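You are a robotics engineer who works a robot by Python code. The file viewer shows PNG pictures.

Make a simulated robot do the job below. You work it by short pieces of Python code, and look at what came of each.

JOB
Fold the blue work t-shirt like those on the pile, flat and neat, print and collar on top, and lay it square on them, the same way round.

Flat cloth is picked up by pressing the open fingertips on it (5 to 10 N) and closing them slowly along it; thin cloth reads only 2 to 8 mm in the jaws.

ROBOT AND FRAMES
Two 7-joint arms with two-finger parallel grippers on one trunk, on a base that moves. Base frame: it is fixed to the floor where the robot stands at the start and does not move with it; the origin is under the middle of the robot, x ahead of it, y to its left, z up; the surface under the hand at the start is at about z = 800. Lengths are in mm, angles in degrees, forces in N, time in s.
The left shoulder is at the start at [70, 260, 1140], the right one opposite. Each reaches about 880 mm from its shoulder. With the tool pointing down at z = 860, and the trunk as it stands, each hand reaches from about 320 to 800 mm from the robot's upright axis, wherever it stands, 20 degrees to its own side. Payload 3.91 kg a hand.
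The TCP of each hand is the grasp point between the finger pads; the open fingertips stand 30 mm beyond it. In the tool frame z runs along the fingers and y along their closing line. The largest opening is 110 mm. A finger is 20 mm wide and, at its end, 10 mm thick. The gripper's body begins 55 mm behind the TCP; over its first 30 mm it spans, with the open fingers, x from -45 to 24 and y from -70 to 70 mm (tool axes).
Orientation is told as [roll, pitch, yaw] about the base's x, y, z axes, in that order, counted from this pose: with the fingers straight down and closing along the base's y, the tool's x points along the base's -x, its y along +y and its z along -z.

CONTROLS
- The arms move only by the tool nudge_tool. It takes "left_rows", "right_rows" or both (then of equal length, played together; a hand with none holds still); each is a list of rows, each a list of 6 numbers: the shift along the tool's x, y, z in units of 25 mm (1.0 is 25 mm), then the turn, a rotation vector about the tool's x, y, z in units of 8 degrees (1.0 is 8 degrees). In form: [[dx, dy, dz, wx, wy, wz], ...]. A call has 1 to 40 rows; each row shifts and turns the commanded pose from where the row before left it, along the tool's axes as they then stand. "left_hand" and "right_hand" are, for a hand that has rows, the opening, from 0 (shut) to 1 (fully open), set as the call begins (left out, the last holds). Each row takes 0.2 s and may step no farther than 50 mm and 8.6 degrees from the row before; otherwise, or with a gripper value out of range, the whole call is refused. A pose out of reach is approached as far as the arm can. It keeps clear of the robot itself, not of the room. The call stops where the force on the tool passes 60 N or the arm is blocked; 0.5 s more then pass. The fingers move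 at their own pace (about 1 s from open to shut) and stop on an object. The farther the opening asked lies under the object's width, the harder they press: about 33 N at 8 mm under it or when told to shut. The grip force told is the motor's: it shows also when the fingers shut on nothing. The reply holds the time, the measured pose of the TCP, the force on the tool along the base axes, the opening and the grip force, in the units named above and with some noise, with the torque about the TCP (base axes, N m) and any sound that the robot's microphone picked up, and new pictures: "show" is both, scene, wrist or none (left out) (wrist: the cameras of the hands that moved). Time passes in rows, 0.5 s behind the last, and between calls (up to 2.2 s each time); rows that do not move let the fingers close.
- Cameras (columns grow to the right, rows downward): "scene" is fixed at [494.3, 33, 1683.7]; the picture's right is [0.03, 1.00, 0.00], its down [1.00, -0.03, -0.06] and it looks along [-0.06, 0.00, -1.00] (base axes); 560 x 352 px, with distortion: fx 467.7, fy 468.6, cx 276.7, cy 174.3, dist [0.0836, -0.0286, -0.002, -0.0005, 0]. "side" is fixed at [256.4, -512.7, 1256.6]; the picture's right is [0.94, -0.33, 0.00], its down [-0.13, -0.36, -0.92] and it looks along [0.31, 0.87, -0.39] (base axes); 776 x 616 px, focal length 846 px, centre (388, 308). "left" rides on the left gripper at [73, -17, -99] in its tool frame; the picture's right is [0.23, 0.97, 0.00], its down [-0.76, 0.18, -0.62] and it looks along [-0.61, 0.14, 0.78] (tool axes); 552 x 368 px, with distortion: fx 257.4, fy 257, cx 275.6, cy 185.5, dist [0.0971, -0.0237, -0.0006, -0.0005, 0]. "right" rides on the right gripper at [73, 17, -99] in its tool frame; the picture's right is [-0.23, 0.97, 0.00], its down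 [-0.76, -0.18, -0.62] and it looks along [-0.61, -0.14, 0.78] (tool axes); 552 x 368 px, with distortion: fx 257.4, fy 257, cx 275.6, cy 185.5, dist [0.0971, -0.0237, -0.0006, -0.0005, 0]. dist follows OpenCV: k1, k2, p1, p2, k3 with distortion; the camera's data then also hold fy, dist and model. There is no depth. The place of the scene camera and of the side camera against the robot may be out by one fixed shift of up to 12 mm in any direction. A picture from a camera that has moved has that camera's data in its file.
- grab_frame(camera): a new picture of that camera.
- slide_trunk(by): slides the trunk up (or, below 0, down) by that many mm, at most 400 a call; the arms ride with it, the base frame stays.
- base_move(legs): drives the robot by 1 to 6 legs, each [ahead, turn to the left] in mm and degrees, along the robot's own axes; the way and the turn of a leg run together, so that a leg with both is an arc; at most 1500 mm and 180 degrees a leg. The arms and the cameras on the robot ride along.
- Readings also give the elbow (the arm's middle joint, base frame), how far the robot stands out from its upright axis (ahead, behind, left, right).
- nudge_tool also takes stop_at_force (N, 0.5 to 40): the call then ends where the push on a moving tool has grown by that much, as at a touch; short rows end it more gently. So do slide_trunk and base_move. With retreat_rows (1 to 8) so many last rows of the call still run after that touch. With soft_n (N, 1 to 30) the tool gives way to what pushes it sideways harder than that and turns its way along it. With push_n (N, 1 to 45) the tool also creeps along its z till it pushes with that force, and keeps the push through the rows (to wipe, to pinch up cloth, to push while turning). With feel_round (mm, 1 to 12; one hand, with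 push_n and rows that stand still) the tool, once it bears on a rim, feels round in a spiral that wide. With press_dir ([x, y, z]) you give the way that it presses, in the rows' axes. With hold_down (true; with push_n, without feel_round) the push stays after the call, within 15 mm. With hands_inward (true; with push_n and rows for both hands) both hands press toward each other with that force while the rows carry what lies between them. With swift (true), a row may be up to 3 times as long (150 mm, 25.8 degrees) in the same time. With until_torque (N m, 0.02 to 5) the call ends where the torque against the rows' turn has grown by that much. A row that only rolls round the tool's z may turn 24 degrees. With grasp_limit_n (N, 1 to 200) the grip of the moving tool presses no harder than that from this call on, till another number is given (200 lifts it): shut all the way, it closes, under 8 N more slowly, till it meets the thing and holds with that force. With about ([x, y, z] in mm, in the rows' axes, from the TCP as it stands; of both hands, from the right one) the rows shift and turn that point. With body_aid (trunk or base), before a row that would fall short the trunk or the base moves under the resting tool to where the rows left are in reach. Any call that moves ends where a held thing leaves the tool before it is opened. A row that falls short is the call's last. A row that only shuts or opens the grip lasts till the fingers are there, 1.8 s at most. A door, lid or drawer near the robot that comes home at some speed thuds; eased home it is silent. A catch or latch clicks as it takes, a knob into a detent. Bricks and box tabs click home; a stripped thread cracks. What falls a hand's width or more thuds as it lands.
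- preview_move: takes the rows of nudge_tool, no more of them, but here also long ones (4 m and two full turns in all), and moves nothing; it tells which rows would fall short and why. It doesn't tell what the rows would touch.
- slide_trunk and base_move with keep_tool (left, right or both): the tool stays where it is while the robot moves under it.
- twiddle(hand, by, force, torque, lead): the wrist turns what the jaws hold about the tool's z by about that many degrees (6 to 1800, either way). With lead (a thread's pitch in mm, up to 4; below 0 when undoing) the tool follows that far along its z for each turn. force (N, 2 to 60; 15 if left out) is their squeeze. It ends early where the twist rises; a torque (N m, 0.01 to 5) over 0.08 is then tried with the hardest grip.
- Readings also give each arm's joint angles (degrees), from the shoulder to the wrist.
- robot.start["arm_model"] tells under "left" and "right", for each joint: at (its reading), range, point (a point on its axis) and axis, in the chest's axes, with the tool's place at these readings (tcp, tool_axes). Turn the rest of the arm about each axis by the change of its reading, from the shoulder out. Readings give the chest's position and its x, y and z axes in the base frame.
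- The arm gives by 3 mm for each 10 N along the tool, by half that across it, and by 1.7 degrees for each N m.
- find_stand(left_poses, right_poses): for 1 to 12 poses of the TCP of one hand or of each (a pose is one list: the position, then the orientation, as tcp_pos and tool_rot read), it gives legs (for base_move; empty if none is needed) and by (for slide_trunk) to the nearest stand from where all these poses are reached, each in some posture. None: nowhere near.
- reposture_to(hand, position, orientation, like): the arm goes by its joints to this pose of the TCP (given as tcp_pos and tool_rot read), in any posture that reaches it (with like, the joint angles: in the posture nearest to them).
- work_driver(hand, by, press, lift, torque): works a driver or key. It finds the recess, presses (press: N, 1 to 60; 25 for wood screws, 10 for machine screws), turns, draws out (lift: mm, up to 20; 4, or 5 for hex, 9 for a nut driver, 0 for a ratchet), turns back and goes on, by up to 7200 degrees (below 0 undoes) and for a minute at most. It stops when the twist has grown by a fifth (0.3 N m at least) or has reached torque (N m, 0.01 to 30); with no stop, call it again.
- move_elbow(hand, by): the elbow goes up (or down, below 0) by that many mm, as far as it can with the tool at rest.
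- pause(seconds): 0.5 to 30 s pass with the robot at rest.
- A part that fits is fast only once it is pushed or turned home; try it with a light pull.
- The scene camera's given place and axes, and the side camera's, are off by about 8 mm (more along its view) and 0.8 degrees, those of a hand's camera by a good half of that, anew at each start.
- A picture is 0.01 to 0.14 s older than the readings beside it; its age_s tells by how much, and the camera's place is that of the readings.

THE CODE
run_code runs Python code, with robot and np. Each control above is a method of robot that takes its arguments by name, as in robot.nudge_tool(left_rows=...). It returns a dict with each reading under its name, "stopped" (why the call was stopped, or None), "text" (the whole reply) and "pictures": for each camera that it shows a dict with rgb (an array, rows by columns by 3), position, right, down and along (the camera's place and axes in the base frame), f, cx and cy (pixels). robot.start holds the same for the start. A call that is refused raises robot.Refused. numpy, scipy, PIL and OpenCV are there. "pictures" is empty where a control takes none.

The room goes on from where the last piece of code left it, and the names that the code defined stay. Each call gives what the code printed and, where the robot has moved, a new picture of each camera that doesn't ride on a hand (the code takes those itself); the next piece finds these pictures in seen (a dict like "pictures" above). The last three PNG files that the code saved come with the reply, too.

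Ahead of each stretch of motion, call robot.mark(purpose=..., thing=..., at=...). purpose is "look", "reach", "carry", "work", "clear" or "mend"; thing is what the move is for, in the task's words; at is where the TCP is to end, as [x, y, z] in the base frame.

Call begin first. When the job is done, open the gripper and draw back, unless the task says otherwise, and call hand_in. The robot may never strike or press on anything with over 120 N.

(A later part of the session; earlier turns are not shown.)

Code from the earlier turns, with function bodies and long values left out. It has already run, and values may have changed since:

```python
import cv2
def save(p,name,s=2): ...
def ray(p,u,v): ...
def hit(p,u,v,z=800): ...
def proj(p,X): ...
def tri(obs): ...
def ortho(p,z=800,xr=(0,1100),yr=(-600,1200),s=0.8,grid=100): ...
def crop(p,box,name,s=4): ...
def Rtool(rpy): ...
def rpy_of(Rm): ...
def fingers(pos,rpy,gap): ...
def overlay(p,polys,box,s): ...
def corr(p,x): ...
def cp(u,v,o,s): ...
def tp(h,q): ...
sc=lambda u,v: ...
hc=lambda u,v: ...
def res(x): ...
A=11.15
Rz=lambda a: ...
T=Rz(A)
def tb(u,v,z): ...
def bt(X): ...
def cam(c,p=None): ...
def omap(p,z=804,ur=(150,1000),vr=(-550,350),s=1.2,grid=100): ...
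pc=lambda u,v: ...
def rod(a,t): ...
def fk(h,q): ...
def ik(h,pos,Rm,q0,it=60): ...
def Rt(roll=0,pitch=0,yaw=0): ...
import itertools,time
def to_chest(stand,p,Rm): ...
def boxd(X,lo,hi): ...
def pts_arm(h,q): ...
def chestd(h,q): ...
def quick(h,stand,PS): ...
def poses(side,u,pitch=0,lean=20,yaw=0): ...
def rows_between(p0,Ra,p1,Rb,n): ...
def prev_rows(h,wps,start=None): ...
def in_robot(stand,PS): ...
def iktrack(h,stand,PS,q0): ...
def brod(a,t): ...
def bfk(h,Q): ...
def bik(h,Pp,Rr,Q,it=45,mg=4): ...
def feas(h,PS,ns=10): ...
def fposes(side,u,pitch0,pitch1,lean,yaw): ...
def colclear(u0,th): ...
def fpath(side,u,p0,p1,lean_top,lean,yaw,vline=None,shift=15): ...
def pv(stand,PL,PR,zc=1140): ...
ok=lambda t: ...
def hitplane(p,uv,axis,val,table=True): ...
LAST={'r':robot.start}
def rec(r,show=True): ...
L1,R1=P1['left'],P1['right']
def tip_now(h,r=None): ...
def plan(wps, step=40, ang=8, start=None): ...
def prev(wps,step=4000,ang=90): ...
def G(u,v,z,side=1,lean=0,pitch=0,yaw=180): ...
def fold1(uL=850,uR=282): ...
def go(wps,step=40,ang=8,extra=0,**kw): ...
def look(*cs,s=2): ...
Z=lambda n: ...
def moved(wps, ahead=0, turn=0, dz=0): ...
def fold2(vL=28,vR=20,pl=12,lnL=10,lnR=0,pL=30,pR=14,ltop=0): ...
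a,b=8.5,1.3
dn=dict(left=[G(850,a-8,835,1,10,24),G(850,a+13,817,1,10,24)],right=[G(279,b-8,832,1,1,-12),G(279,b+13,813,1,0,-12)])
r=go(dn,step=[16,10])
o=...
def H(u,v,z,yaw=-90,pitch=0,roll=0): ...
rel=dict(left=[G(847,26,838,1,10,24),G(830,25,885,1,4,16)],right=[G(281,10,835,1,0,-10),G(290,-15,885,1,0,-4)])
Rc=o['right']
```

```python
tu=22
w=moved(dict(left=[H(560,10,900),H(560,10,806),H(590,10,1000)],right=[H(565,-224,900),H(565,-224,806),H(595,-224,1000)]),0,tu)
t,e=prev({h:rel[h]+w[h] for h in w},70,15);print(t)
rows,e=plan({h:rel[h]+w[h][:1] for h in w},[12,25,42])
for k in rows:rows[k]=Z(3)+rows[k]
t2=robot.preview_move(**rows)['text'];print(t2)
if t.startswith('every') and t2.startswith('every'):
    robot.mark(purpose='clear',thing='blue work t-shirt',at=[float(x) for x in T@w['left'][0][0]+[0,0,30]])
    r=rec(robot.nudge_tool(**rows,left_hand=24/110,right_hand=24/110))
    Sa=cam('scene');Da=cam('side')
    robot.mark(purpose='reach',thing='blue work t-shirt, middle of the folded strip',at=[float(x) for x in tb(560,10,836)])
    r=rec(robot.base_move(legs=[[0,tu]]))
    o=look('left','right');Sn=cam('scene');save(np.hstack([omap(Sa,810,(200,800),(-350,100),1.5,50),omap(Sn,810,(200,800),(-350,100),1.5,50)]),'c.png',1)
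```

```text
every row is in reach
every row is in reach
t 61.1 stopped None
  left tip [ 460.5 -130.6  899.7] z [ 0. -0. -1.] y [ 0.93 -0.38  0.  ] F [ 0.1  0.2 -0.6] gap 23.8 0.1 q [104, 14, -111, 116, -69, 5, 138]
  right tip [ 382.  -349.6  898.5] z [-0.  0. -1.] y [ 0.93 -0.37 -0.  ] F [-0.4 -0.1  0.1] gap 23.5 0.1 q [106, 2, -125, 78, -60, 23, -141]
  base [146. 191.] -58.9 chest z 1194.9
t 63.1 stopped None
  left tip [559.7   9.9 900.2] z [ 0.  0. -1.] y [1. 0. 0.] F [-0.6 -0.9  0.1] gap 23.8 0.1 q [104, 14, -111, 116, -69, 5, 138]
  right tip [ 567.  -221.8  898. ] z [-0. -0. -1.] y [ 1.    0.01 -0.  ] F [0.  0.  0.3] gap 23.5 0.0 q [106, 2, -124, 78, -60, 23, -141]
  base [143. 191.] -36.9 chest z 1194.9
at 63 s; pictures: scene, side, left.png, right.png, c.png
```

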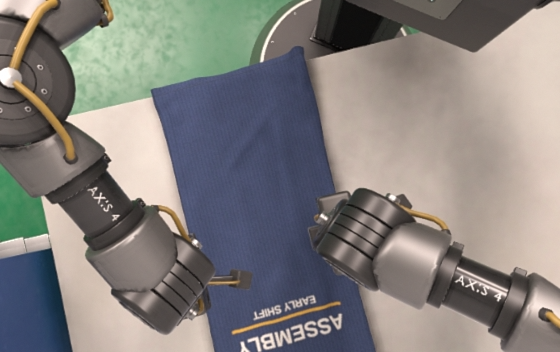

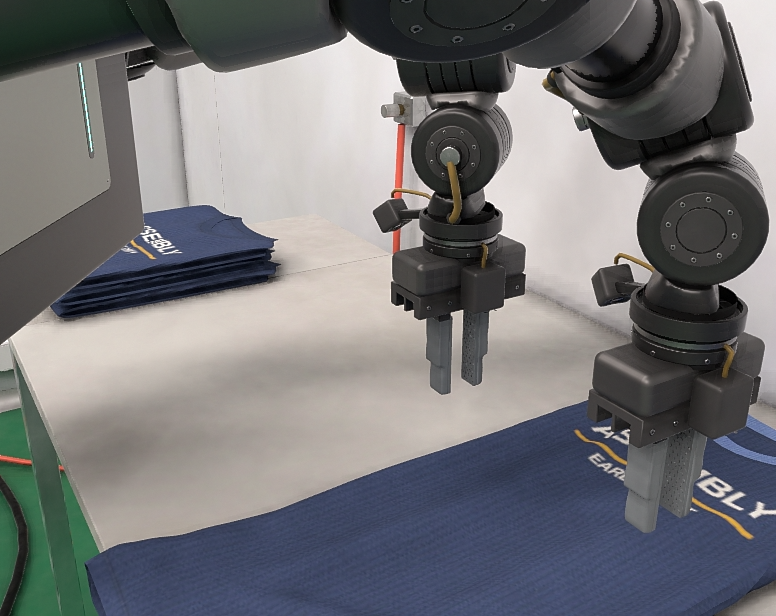

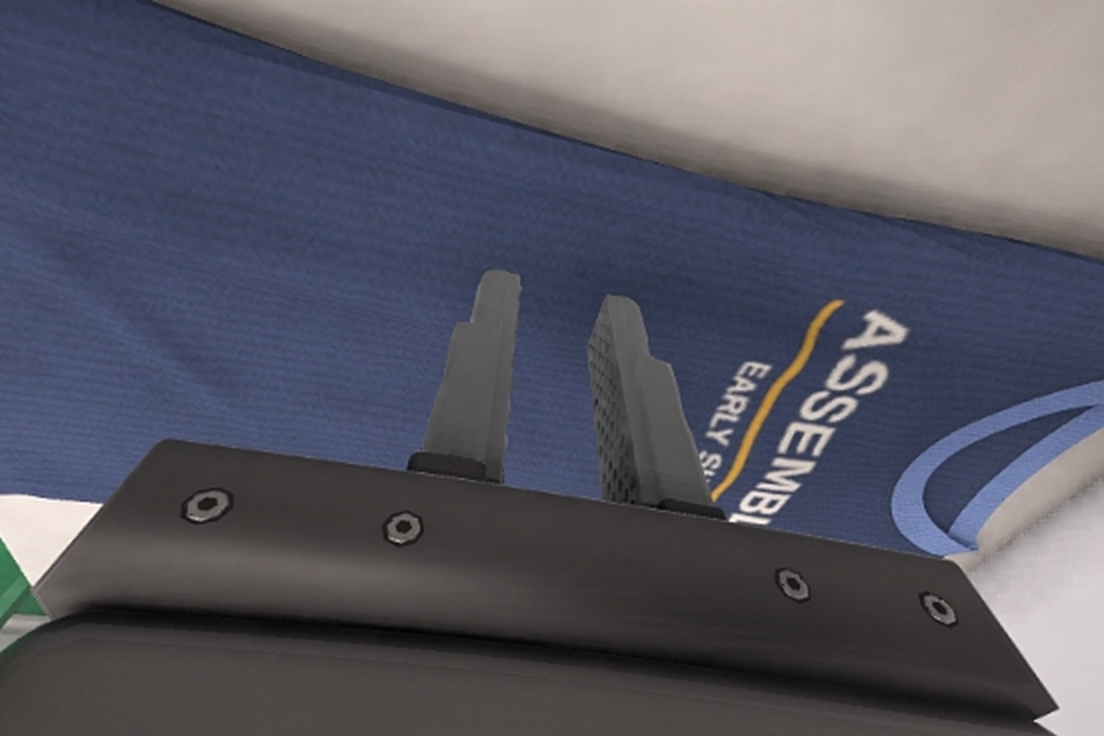

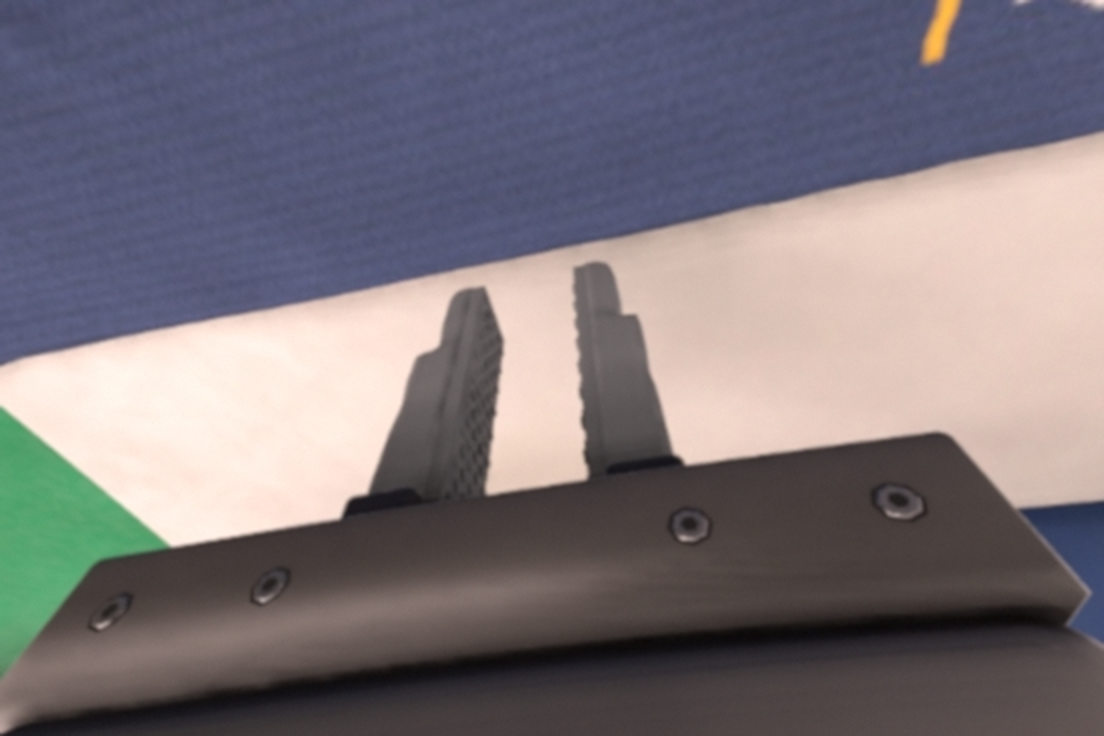

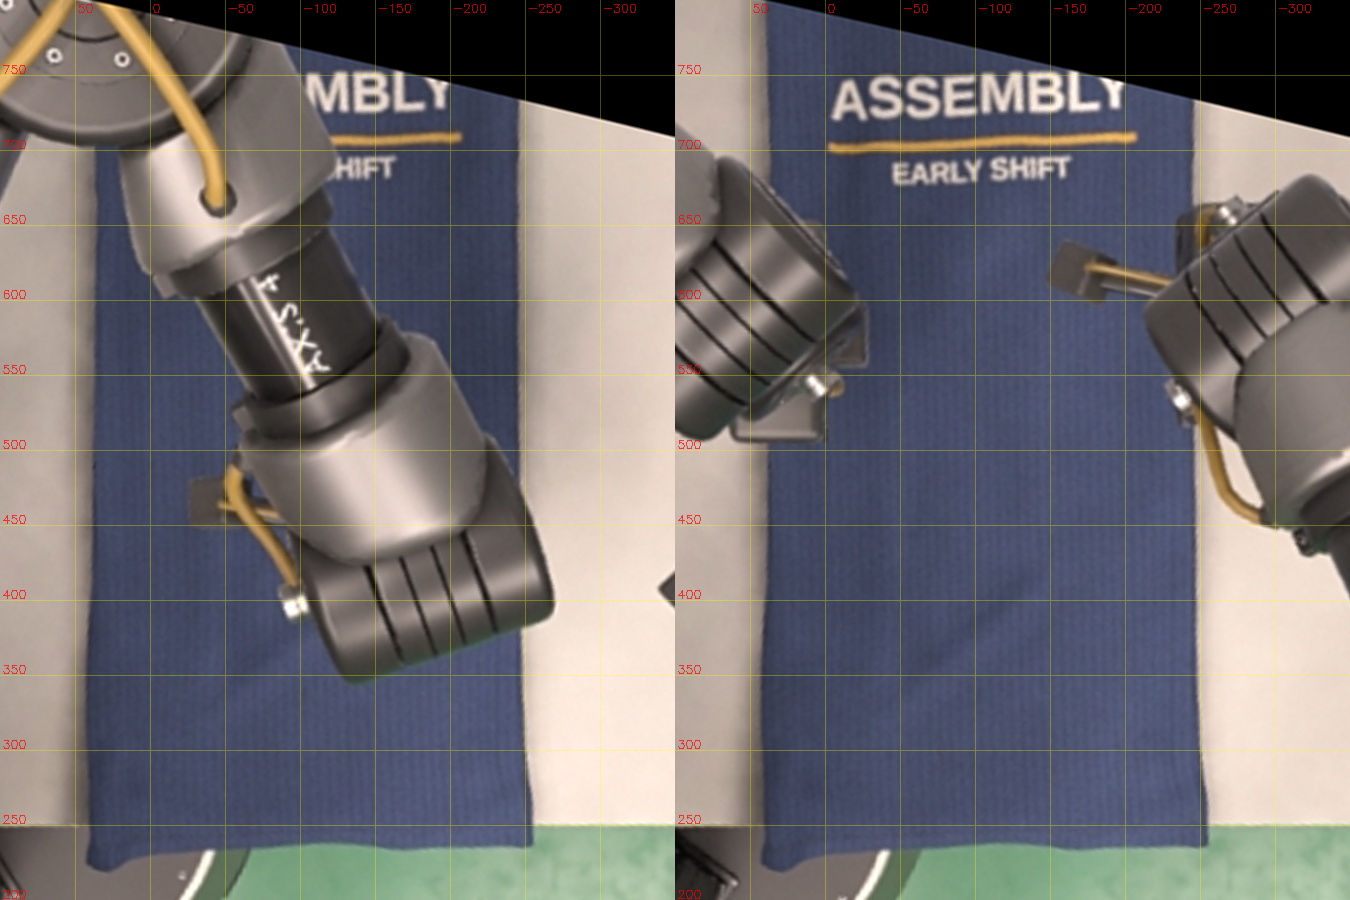

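```python
robot.mark(purpose='reach',thing='blue work t-shirt, pinch the middle of the strip',at=[float(x) for x in tb(559,8,835)])
r=go(dict(left=[H(559,8,845),H(559,8,814)],right=[H(565,-215,845),H(565,-215,814)]),step=[28,16],left_hand=60/110,right_hand=60/110)
r=go(dict(left=[H(559,8,806)],right=[H(565,-215,806)]),step=9,extra=3,push_n=9)
o=look('left','right')
```

```text
t 65.1 stopped None
  left tip [557.6   7.5 813.6] z [ 0.  0. -1.] y [1. 0. 0.] F [ 0.1 -0.8  0.3] gap 59.9 0.1 q [94, 12, -115, 110, -66, -5, 133]
  right tip [ 567.  -214.   814.5] z [-0.  0. -1.] y [ 1.  0. -0.] F [-0.1  0.4 -0.3] gap 59.4 0.0 q [97, 0, -127, 74, -56, 17, -140]
  base [143. 191.] -36.9 chest z 1194.9
t 66.3 stopped None
  left tip [558.4   8.3 803.3] z [-0. -0. -1.] y [ 1. -0. -0.] F [-0.4  0.9 11.5] gap 59.9 0.1 q [93, 12, -116, 109, -65, -6, 132]
  right tip [ 564.8 -215.3  804.3] z [ 0. -0. -1.] y [ 1. -0.  0.] F [1.  0.7 9.9] gap 59.4 0.0 q [96, 0, -128, 73, -55, 16, -141]
  base [143. 191.] -36.9 chest z 1195.9
at 66 s; pictures: scene, side, left.png, right.png
```

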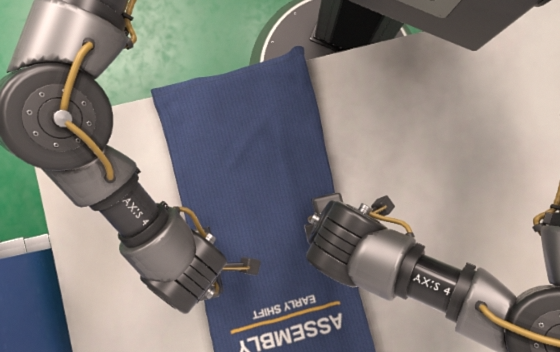

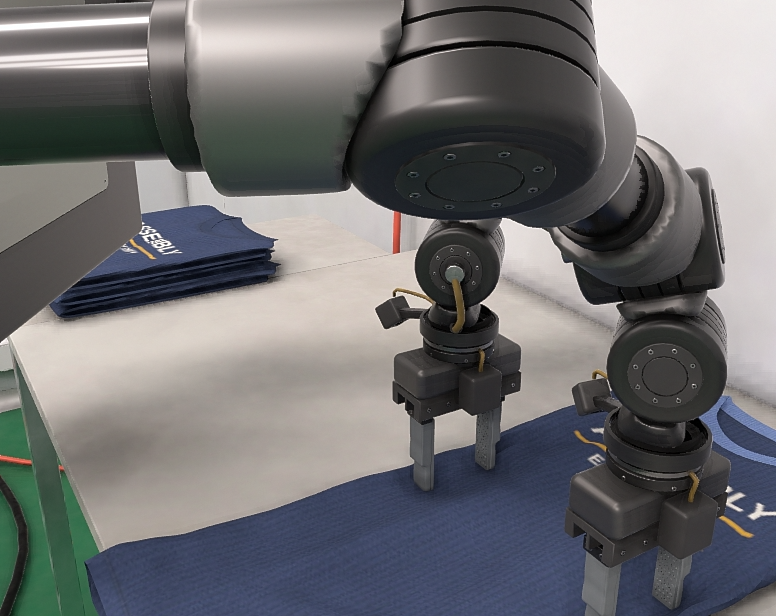

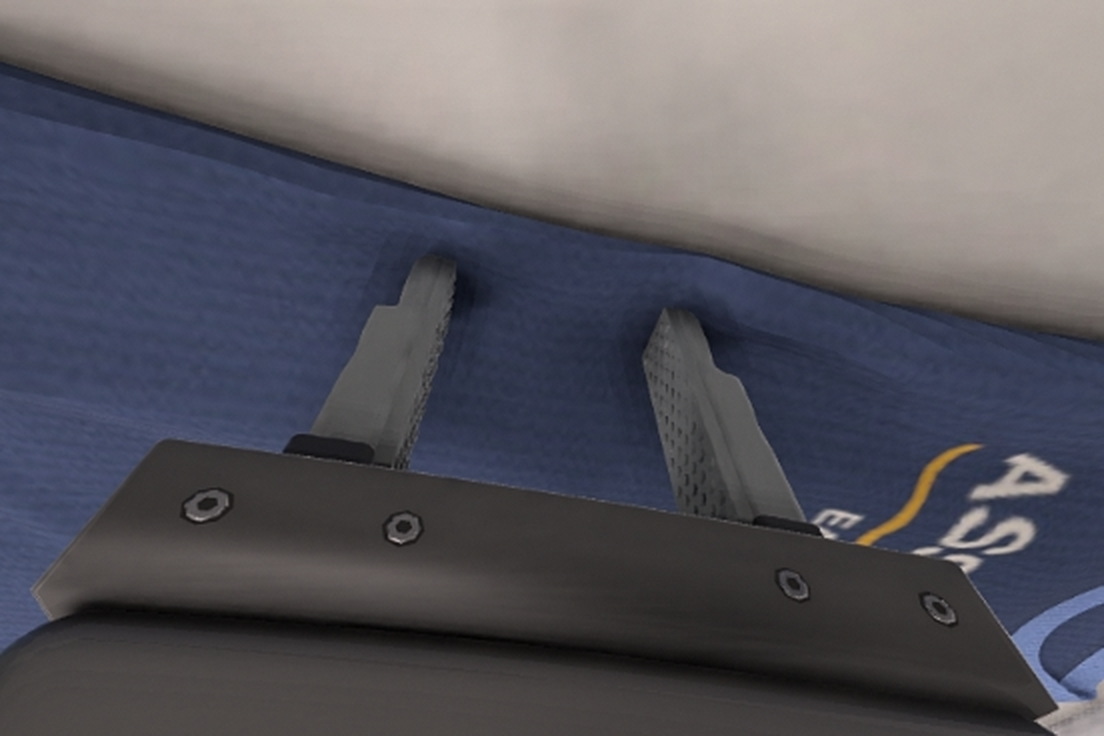

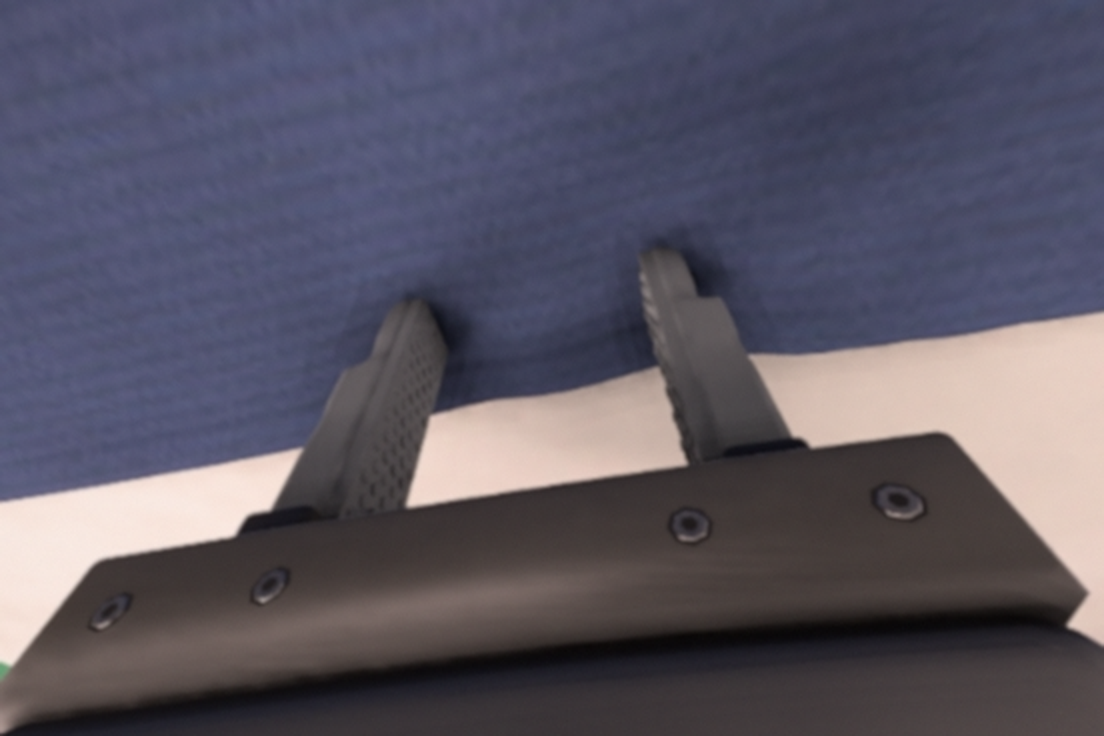

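```python
r=rec(robot.nudge_tool(left_rows=Z(8),right_rows=Z(8),left_hand=0,right_hand=0,push_n=9,grasp_limit_n=30))
o=look('left','right')
```

```text
t 69.2 stopped None
  left tip [558.5   7.9 803.7] z [-0.   -0.01 -1.  ] y [ 1. -0.  0.] F [ 0.8 -1.9  8.8] gap 7.4 29.6 q [93, 13, -115, 110, -65, -6, 132]
  right tip [ 564.  -214.6  803.9] z [ 0. -0. -1.] y [ 1. -0.  0.] F [-0.9  0.3  9.4] gap 7.6 21.4 q [96, 0, -128, 74, -55, 16, -140]
  base [143. 191.] -36.9 chest z 1195.8
at 69 s; pictures: scene, side, left.png, right.png
```

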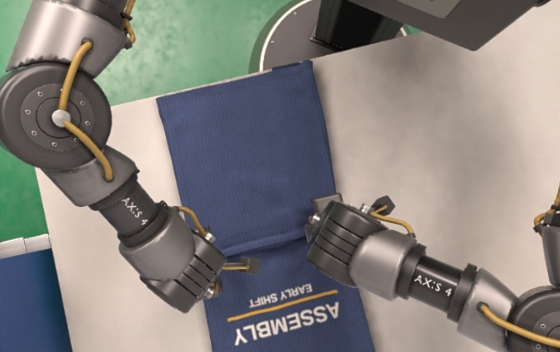

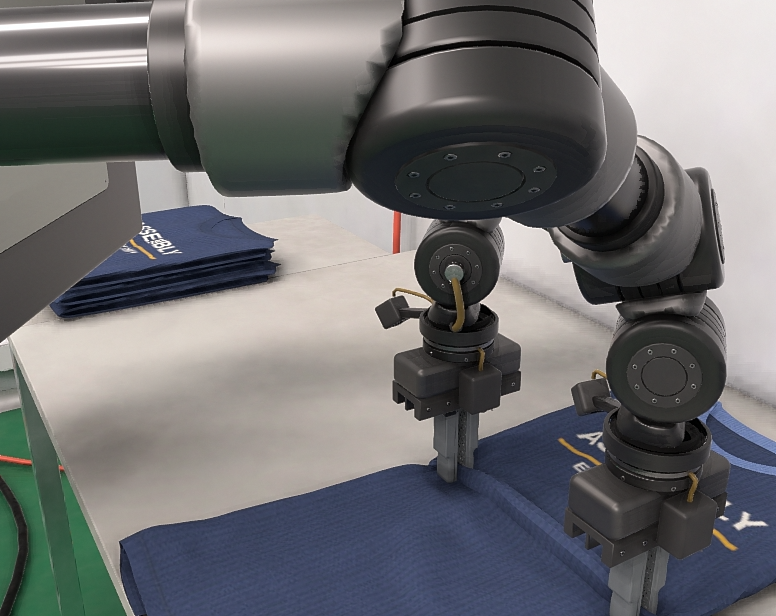

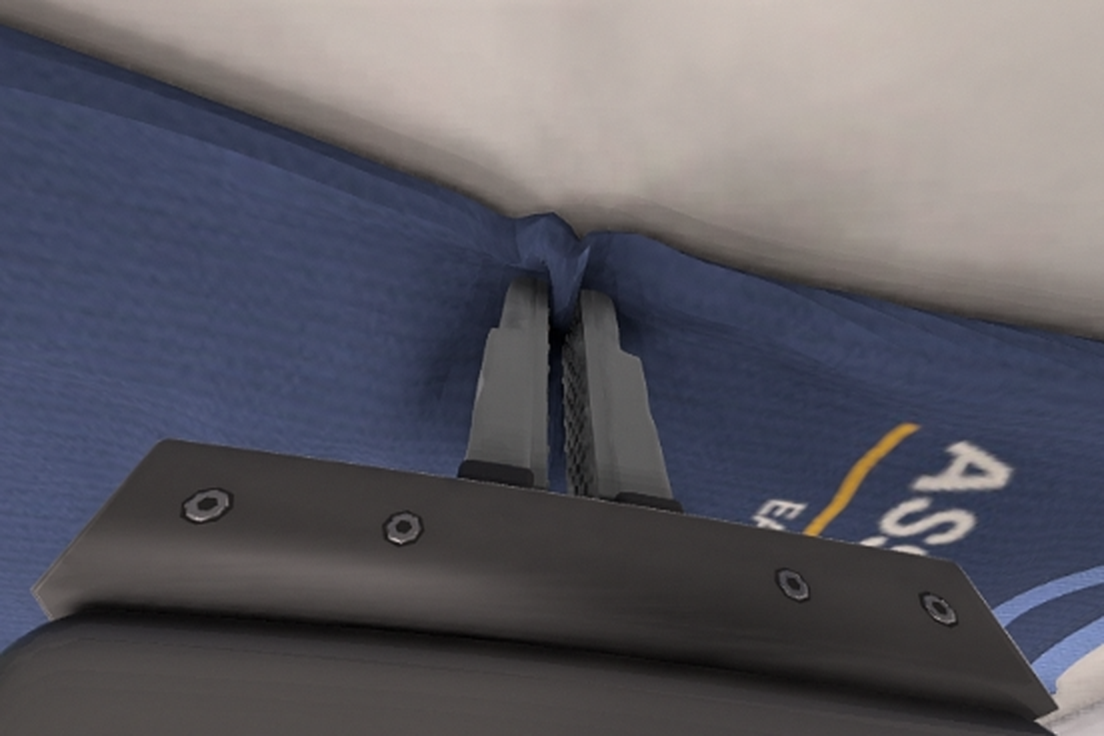

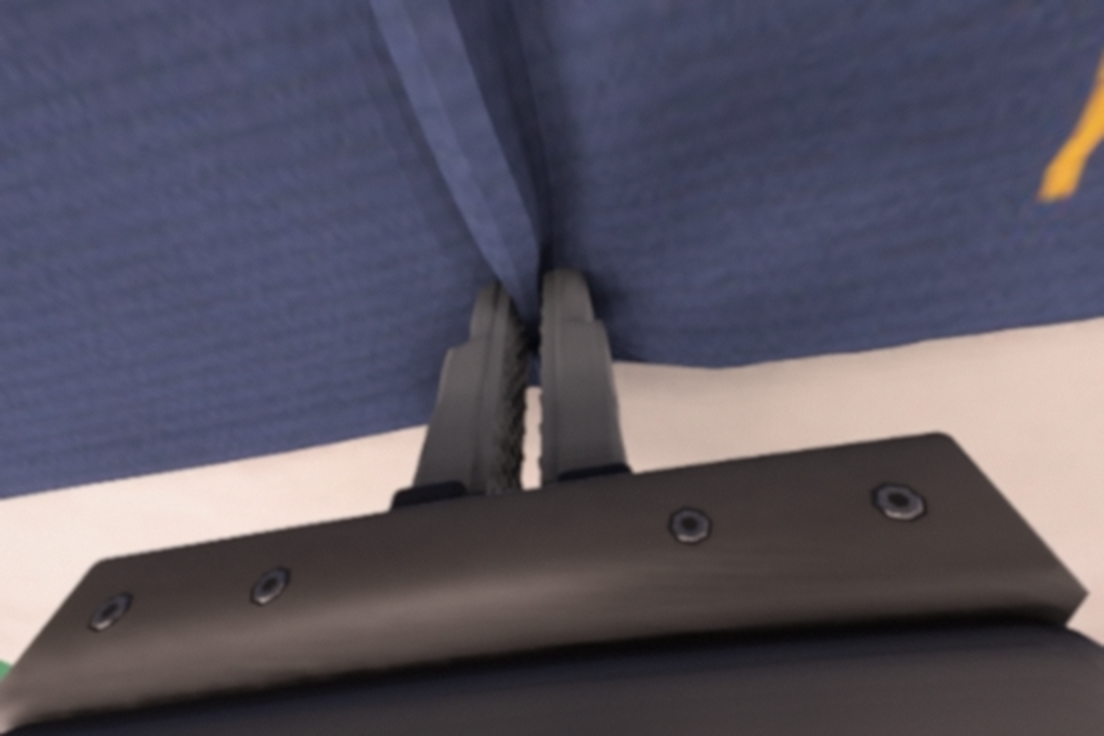

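```python
SEP=223.5
def pair(u,v,z,ang=0,pitch=0):
    # both fingertips, middle at (u,v,z); ang turns the pair about z; pitch>0: fingers point ahead
    B=Rz(ang);Rm=B@Rt(0,-pitch,-90);c=np.array([u,v,z],float);d=B@np.array([0,SEP/2,0])
    return dict(left=(c+d,Rm),right=(c-d,Rm))
def path(ps): return {h:[p[h] for p in ps] for h in('left','right')}
def at_stand(wps,s):
    r=LAST['r'];c=bt([*r['robot x, y, heading'][:2],0]);th=r['robot x, y, heading'][2]-A;c[2]=r['chest position'][2]
    B=Rz(th-s[2]);c2=np.array([s[0],s[1],s[3]])
    return {h:[(B@(p-c2)+c,B@Rm) for p,Rm in wps[h]] for h in wps}
lift=path([pair(566,-103.5,860,1.4),pair(585,-103.5,1035,1.4)])
for s in[(-60,650,5,1396),(-60,690,0,1396),(-55,620,10,1396),(-50,690,0,1340),(-50,690,0,1280)]:
  for p0,p1 in[(25,25),(15,25)]:
    lay=path([pair(560,735,1250,2,p0/2),pair(700,738,1215,2,p0),pair(520,735,1040,2,(p0+p1)/2),pair(322,731,878,2,p1)])
    w=at_stand(lay,s);t,e=prev({h:lift[h]+w[h] for h in w},60,12);print(s,p0,p1,e,[l[:140] for l in t.split('\n')])
```

```text
(-60, 650, 5, 1396) 25 25 [1, 4, 8, 11, 16, 21] ['every row is in reach']
(-60, 650, 5, 1396) 15 25 [1, 4, 8, 11, 16, 21] ['every row is in reach']
(-60, 690, 0, 1396) 25 25 [1, 4, 8, 11, 16, 21] ['every row is in reach']
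(-60, 690, 0, 1396) 15 25 [1, 4, 8, 11, 16, 21] ['right hand would fall short: row 11 (row 11: joint 3 at its end (1 is at the shoulder); short by 13.0 mm and 0.0 degrees; another posture of']
(-55, 620, 10, 1396) 25 25 [1, 4, 8, 11, 16, 21] ['every row is in reach']
(-55, 620, 10, 1396) 15 25 [1, 4, 8, 11, 16, 21] ['left hand would fall short: row 11 (row 11: joint 3 at its end (1 is at the shoulder); short by 24.0 mm and 1.0 degrees; another posture of ']
(-50, 690, 0, 1340) 25 25 [1, 4, 8, 11, 16, 21] ['every row is in reach']
(-50, 690, 0, 1340) 15 25 [1, 4, 8, 11, 16, 21] ['right hand would fall short: row 11 (row 11: joint 3 at its end (1 is at the shoulder); short by 16.0 mm and 1.0 degrees; another posture of']
(-50, 690, 0, 1280) 25 25 [1, 4, 8, 11, 16, 21] ['every row is in reach']
(-50, 690, 0, 1280) 15 25 [1, 4, 8, 11, 16, 21] ['left hand would fall short: row 11 (row 11: joint 3 at its end (1 is at the shoulder); short by 7.0 mm and 0.0 degrees; another posture of t', 'right hand would fall short: row 11, 12 (row 11: joint 3 at its end (1 is at the shoulder); short by 47.0 mm and 3.0 degrees; another postur']
at 69 s; pictures: scene, side
```

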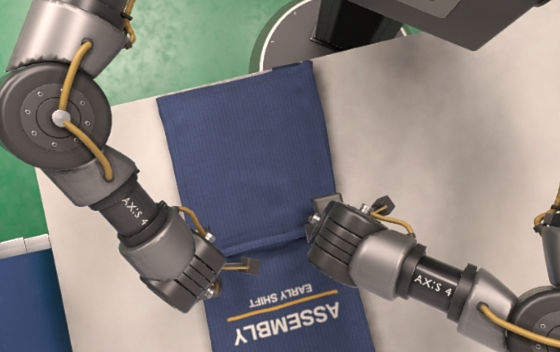

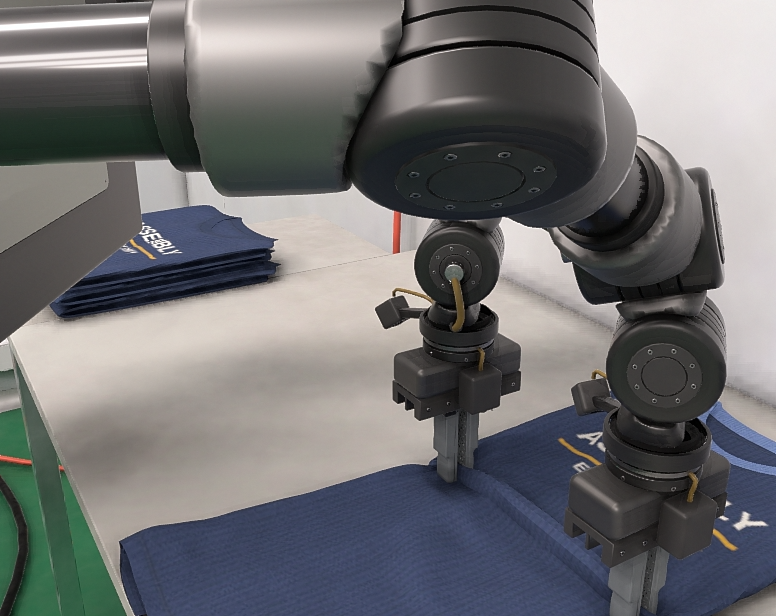

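```python
robot.mark(purpose='work',thing='blue work t-shirt, fold it in half',at=[float(x) for x in tb(582,8,1265)])
r=go(path([pair(562,-103.5,828,1.4),pair(585,-103.5,1045,1.4)]),step=[12,22],grasp_limit_n=200)
Dm=cam('side');save(Dm,'mid.png',1.3)
if r and not r['stopped']:
    r=rec(robot.slide_trunk(by=190))
    o=look('left','right')
```

```text
t 72.3 stopped None
  left tip [ 583.7    7.1 1041.8] z [-0.01  0.01 -1.  ] y [ 1.    0.02 -0.01] F [-0.2  0.5  0.6] gap 7.6 28.4 q [124, 17, -110, 113, -69, 27, 134]
  right tip [ 587.5 -215.3 1041.5] z [-0.  0. -1.] y [ 1.    0.02 -0.  ] F [ 0.1  0.8 -0.1] gap 7.2 20.1 q [120, -2, -124, 70, -68, 40, -147]
  base [143. 191.] -36.9 chest z 1196.1
t 76.3 stopped None
  left tip [ 584.     8.  1229.7] z [-0.01  0.01 -1.  ] y [ 1.    0.02 -0.01] F [-0.2  0.5 -0.5] gap 7.6 28.2 q [124, 17, -110, 113, -69, 27, 134]
  right tip [ 589.1 -217.1 1230. ] z [-0.    0.01 -1.  ] y [ 1.    0.02 -0.  ] F [-1.3  0.7 -0.2] gap 7.2 21.1 q [120, -2, -124, 70, -68, 40, -147]
  base [143. 191.] -36.9 chest z 1386.1
at 77 s; pictures: scene, side, mid.png, left.png, right.png
```

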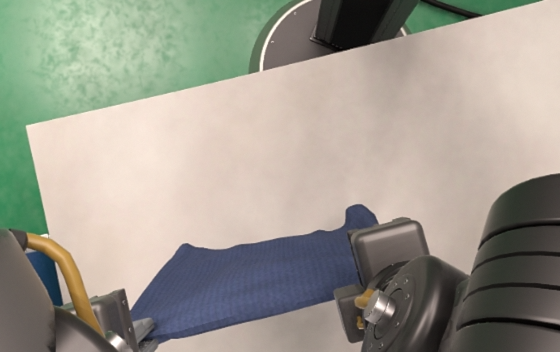

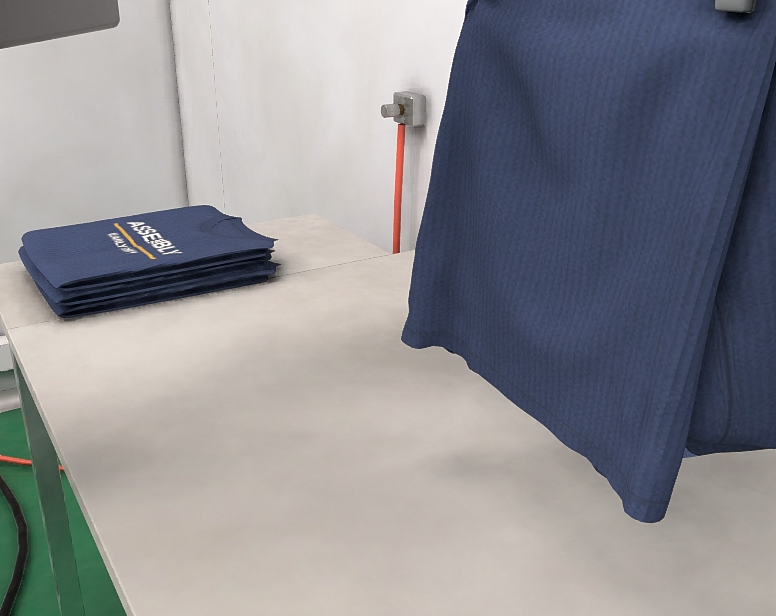

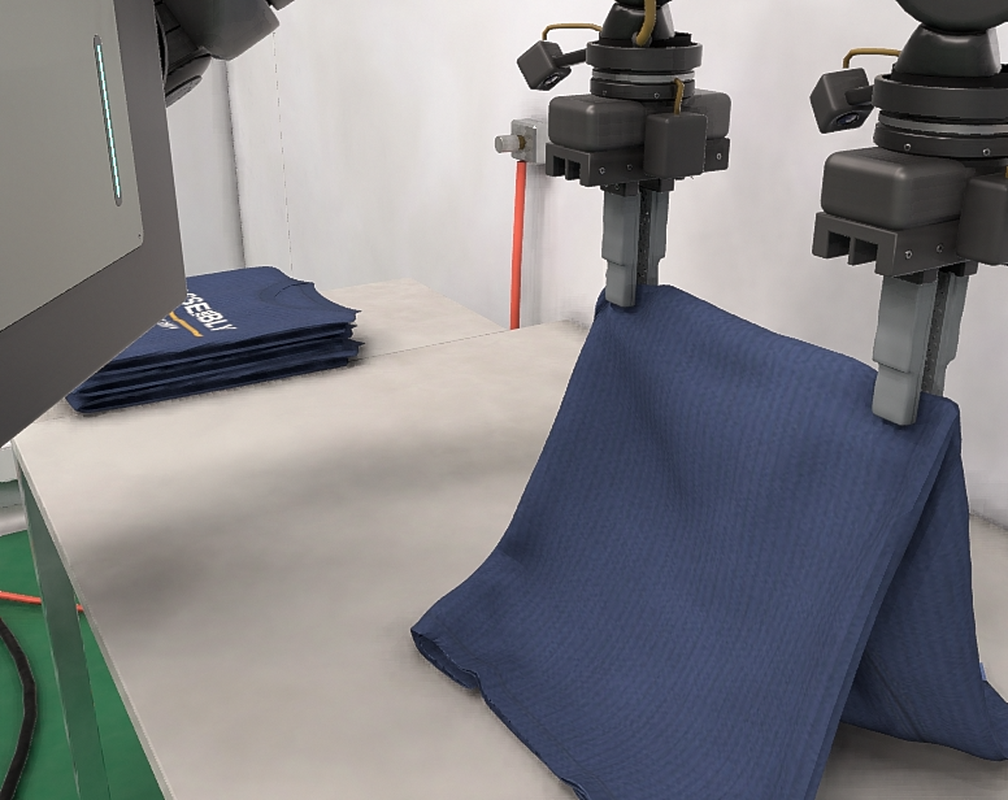

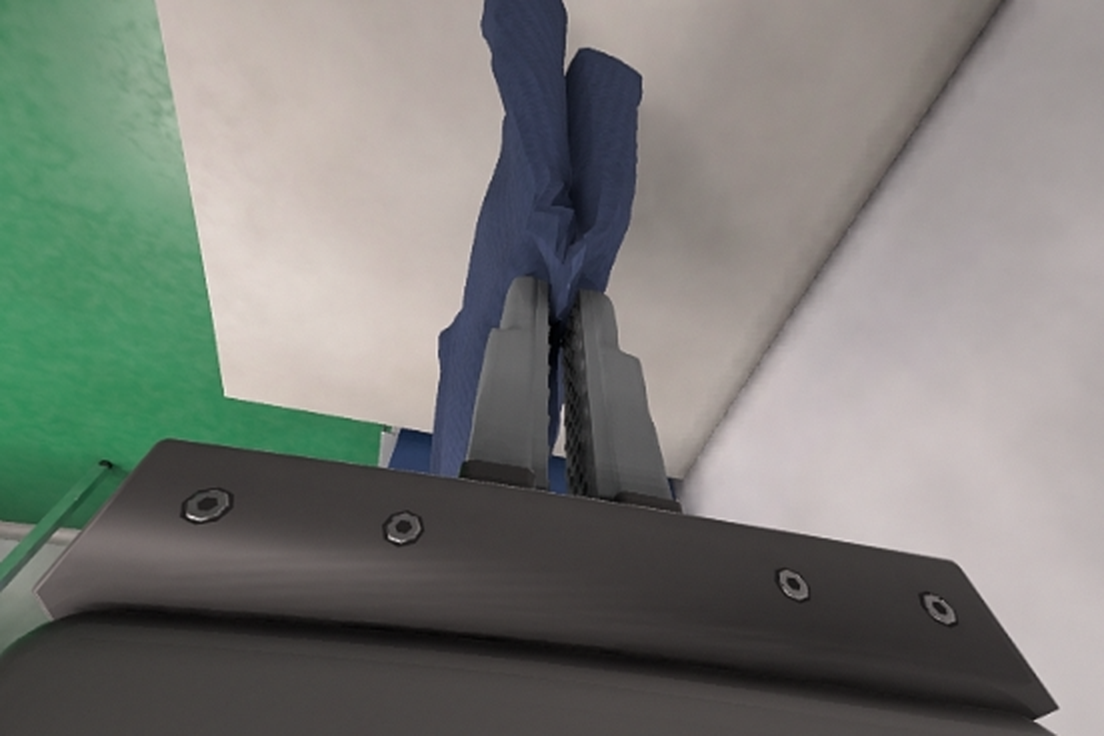

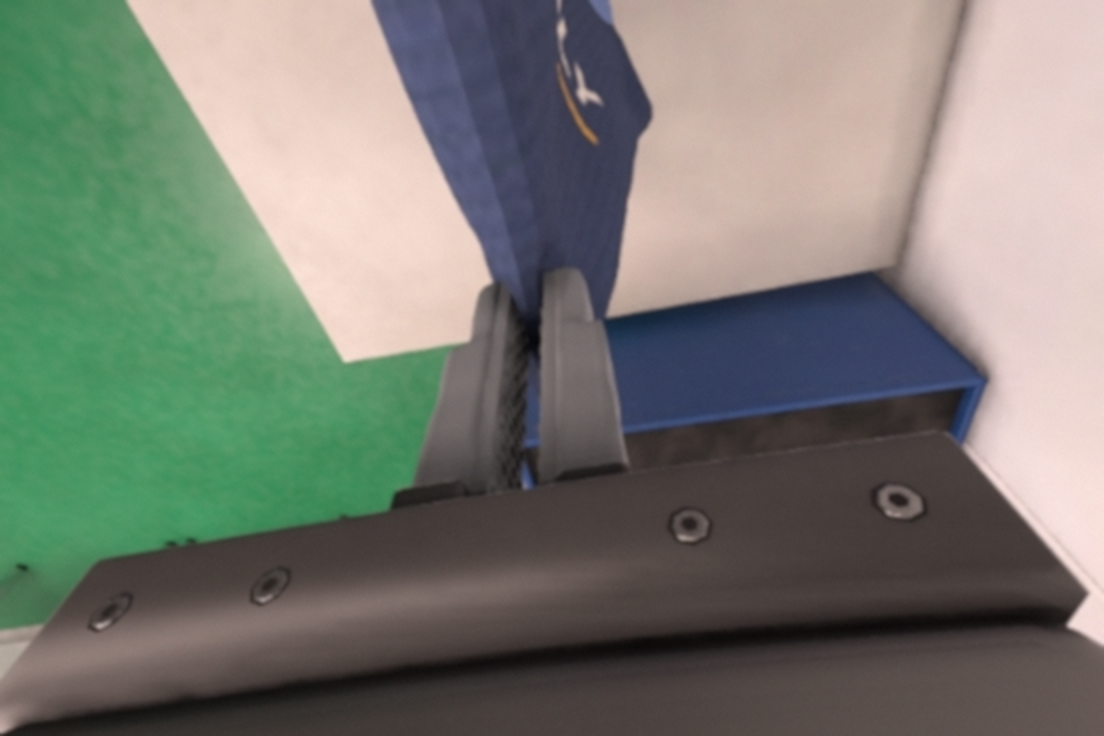

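```python
Sn=cam('scene');Dn=cam('side')
for n,ob in{'hemR':[(Sn,184,245),(Dn,640,521)],'hemL':[(Sn,356,206),(Dn,408,345)],'hem mid':[(Sn,262,241),(Dn,525,417)]}.items():
    X,e=tri(ob);print(n,bt(X).round(),e)
print('shoulder R',[hitplane(o['right'],hc(650,118),2,z) for z in(900,920,940)])
print('shoulder L',[hitplane(o['left'],hc(610,55),2,z) for z in(900,920,940)])
print('side low edge',[hitplane(Dn,(740,452),0,u) for u in(590,605,620)])
crop(Dn,(380,0,776,540),'a.png',2.2)
```

```text
hemR [ 531. -235.  917.] [array([-0.5,  0.8]), array([-2.5,  0.1])]
hemL [533.  51. 930.] [array([-0.2,  0.5]), array([-1., -0.])]
hem mid [ 548. -105.  927.] [array([ 1.2, -2.6]), array([ 5.8, -0.1])]
shoulder R [array([ 665., -259.,  900.]), array([ 663., -254.,  920.]), array([ 660., -249.,  940.])]
shoulder L [array([620.,  38., 900.]), array([618.,  40., 920.]), array([616.,  42., 940.])]
side low edge [array([ 590., -259.,  963.]), array([ 605., -249.,  953.]), array([ 620., -239.,  943.])]
at 77 s; pictures: a.png
```

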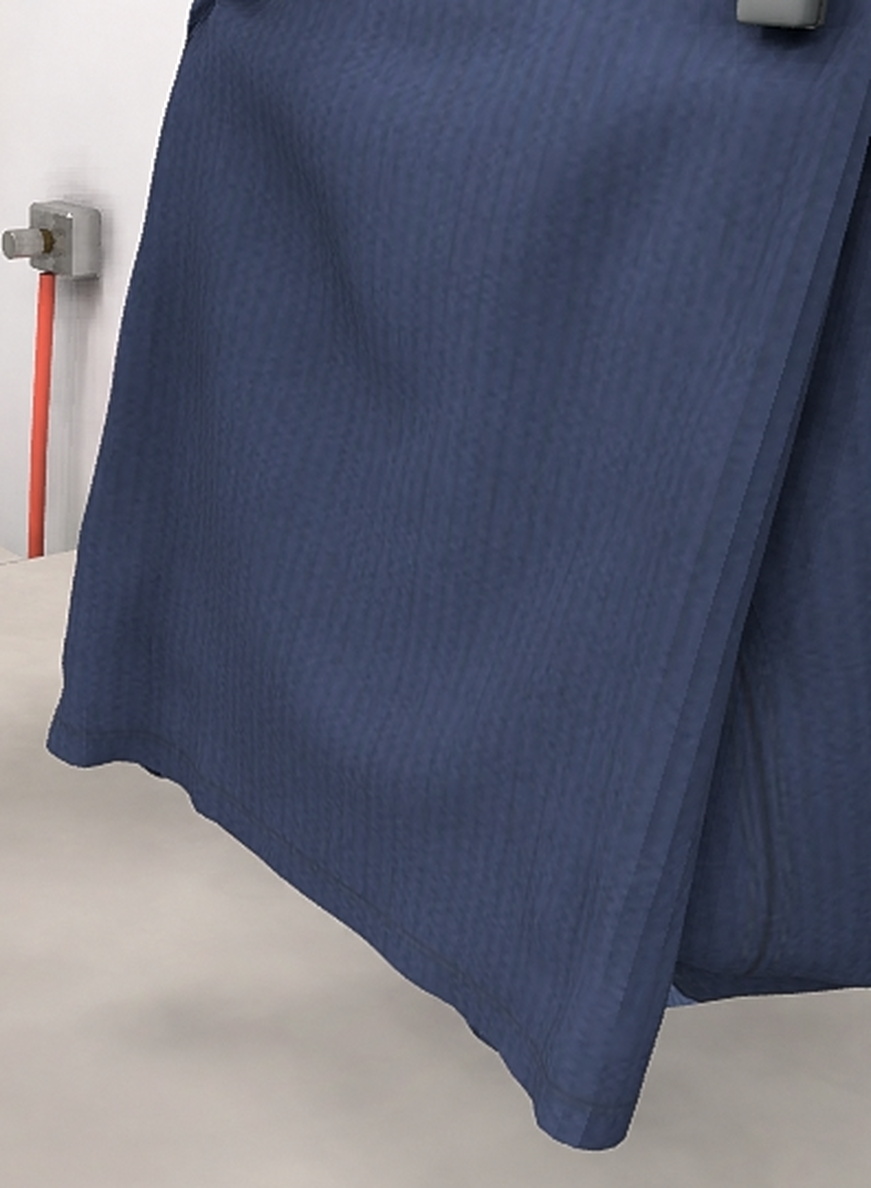

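```python
def sim(legs):
    r=LAST['r'];p=bt([*r['robot x, y, heading'][:2],0])[:2];th=np.radians(r['robot x, y, heading'][2]-A);out=[]
    for d,t in legs:
        for i in range(50):
            th+=np.radians(t)/100;p=p+d/50*np.array([np.cos(th),np.sin(th)]);th+=np.radians(t)/100;out.append(np.r_[p,np.degrees(th)])
    return np.array(out)
legs=[[-475,-53],[-70,0],[0,93]]
tr=sim(legs);print(tr[-1],np.hypot(tr[:,0]-246,tr[:,1]-540).min(),np.hypot(tr[:,0]-246,tr[:,1]-580).min())
ims=[omap(p,0,(-1000,600),(-300,1700),0.35,200) for p in(L1,Sn,Dn,R1)]
for im in ims:
    for q in tr[::25].tolist()+[tr[-1]]:cv2.circle(im,(int((1700-q[1])*.35),int((600-q[0])*.35)),int(284*.35),(255,0,255),1)
save(np.vstack([np.hstack(ims[:2]),np.hstack(ims[2:])]),'a.png',1)
```

```text
[-62.72184309 670.41646274   3.15      ] 299.44400378841686 307.3990142070672
at 77 s; pictures: a.png
```

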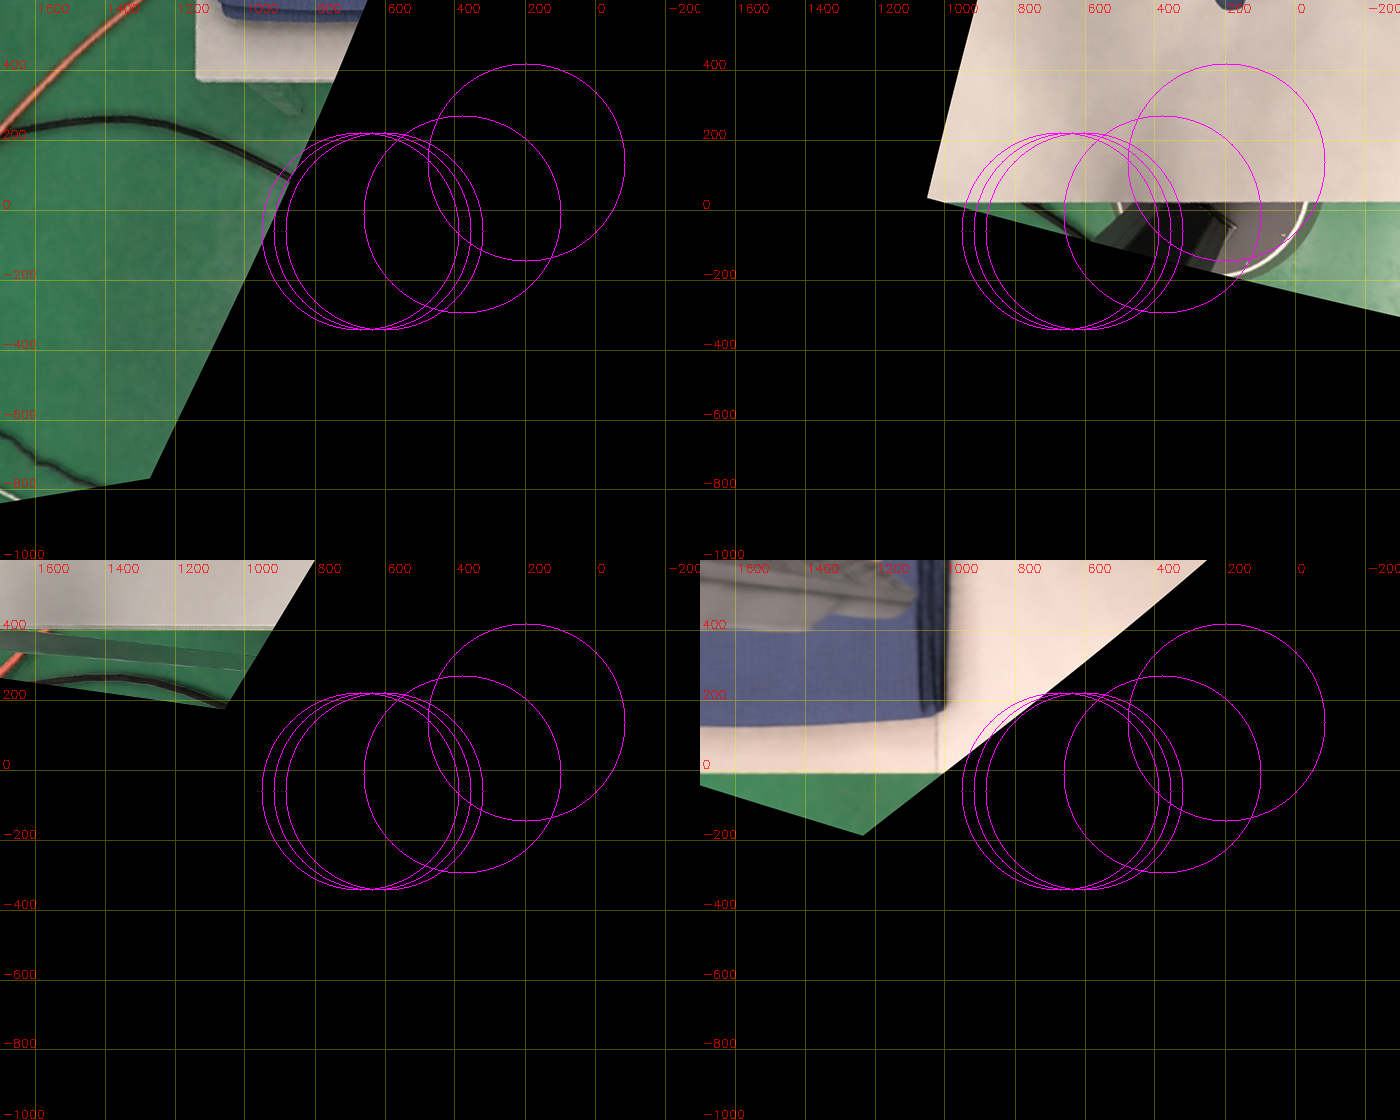

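```python
def laypath(p0,p1): return path([pair(560,600,1235,20,p0/2),pair(690,738,1185,2,p0),pair(620,737,1137,2,p0),pair(470,734,1015,2,(p0+p1)/2),pair(322,731,878,2,p1)])
t0=time.time()
for u0,v0 in[(143,191),(130,250),(100,300),(70,330),(115,290)]:
  for th in(32,40,48):
    s=''
    for zc in(1386,1300):
      for p0,p1 in[(40,10),(30,10),(40,20)]:
        w=at_stand(laypath(p0,p1),(u0,v0,th,zc));t,e=prev(w,120,25)
        s+=' | '+('Y' if t.startswith('every') else ' '.join(l[0]+l.split('short: row ')[1].split(' (')[0].replace(' ','') for l in t.split('\n') if 'short: row' in l))
    print(u0,v0,th,e,s)
print(time.time()-t0)
```

```text
143 191 32 [3, 5, 6, 8, 10]  | r5,6,7,8,9,10 | r5,6,7,8,9,10 | r5,6,7,8,9,10 | r4,5,6,7,8,9,10 | r4,5,6,7,8,9,10 | r4,5,6,7,8,9,10
143 191 40 [3, 5, 6, 8, 10]  | r6,7,8,9,10 | r6,7,8,9,10 | r6,7,8,9,10 | r5,6,7,8,9,10 | l5 r5,6,7,8,9,10 | r5,6,7,8,9,10
143 191 48 [3, 5, 6, 8, 10]  | l5 r9,10 | l5,6 r9,10 | l5 r8,9,10 | l5 r9,10 | l5,6 r9,10 | l5 r8,9,10
130 250 32 [3, 5, 6, 8, 10]  | r6,7,8,9,10 | r7,8,9,10 | r6,7,8,9,10 | r5,6,7,8,9,10 | r5,6,7,8,9,10 | r5,6,7,8,9,10
130 250 40 [3, 5, 6, 8, 10]  | r8,9,10 | r9,10 | r8,9,10 | r8,9,10 | r9,10 | r8,9,10
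130 250 48 [3, 5, 6, 8, 10]  | Y | l5 | r9,10 | Y | l5 | r9,10
100 300 32 [3, 5, 6, 8, 10]  | r8,9,10 | r9,10 | r8,9,10 | r9,10 | r9,10 | r8,9,10
100 300 40 [3, 5, 6, 8, 10]  | Y | Y | r9,10 | Y | Y | r9,10
100 300 48 [3, 5, 6, 8, 10]  | Y | l5 | Y | Y | l5 | r10
70 330 32 [3, 5, 6, 8, 10]  | r10 | r10 | r9,10 | r10 | Y | r9,10
70 330 40 [3, 5, 6, 8, 10]  | Y | Y | r10 | Y | Y | r10
70 330 48 [3, 5, 6, 8, 10]  | Y | l5 | Y | Y | l5 | Y
115 290 32 [3, 5, 6, 8, 10]  | r7,8,9,10 | r9,10 | r7,8,9,10 | r7,8,9,10 | r9,10 | r7,8,9,10
115 290 40 [3, 5, 6, 8, 10]  | r10 | r10 | r9,10 | r10 | r10 | r9,10
115 290 48 [3, 5, 6, 8, 10]  | Y | l5 | r10 | Y | l5 | r10
35.60336470603943
at 77 s; pictures: scene, side
```

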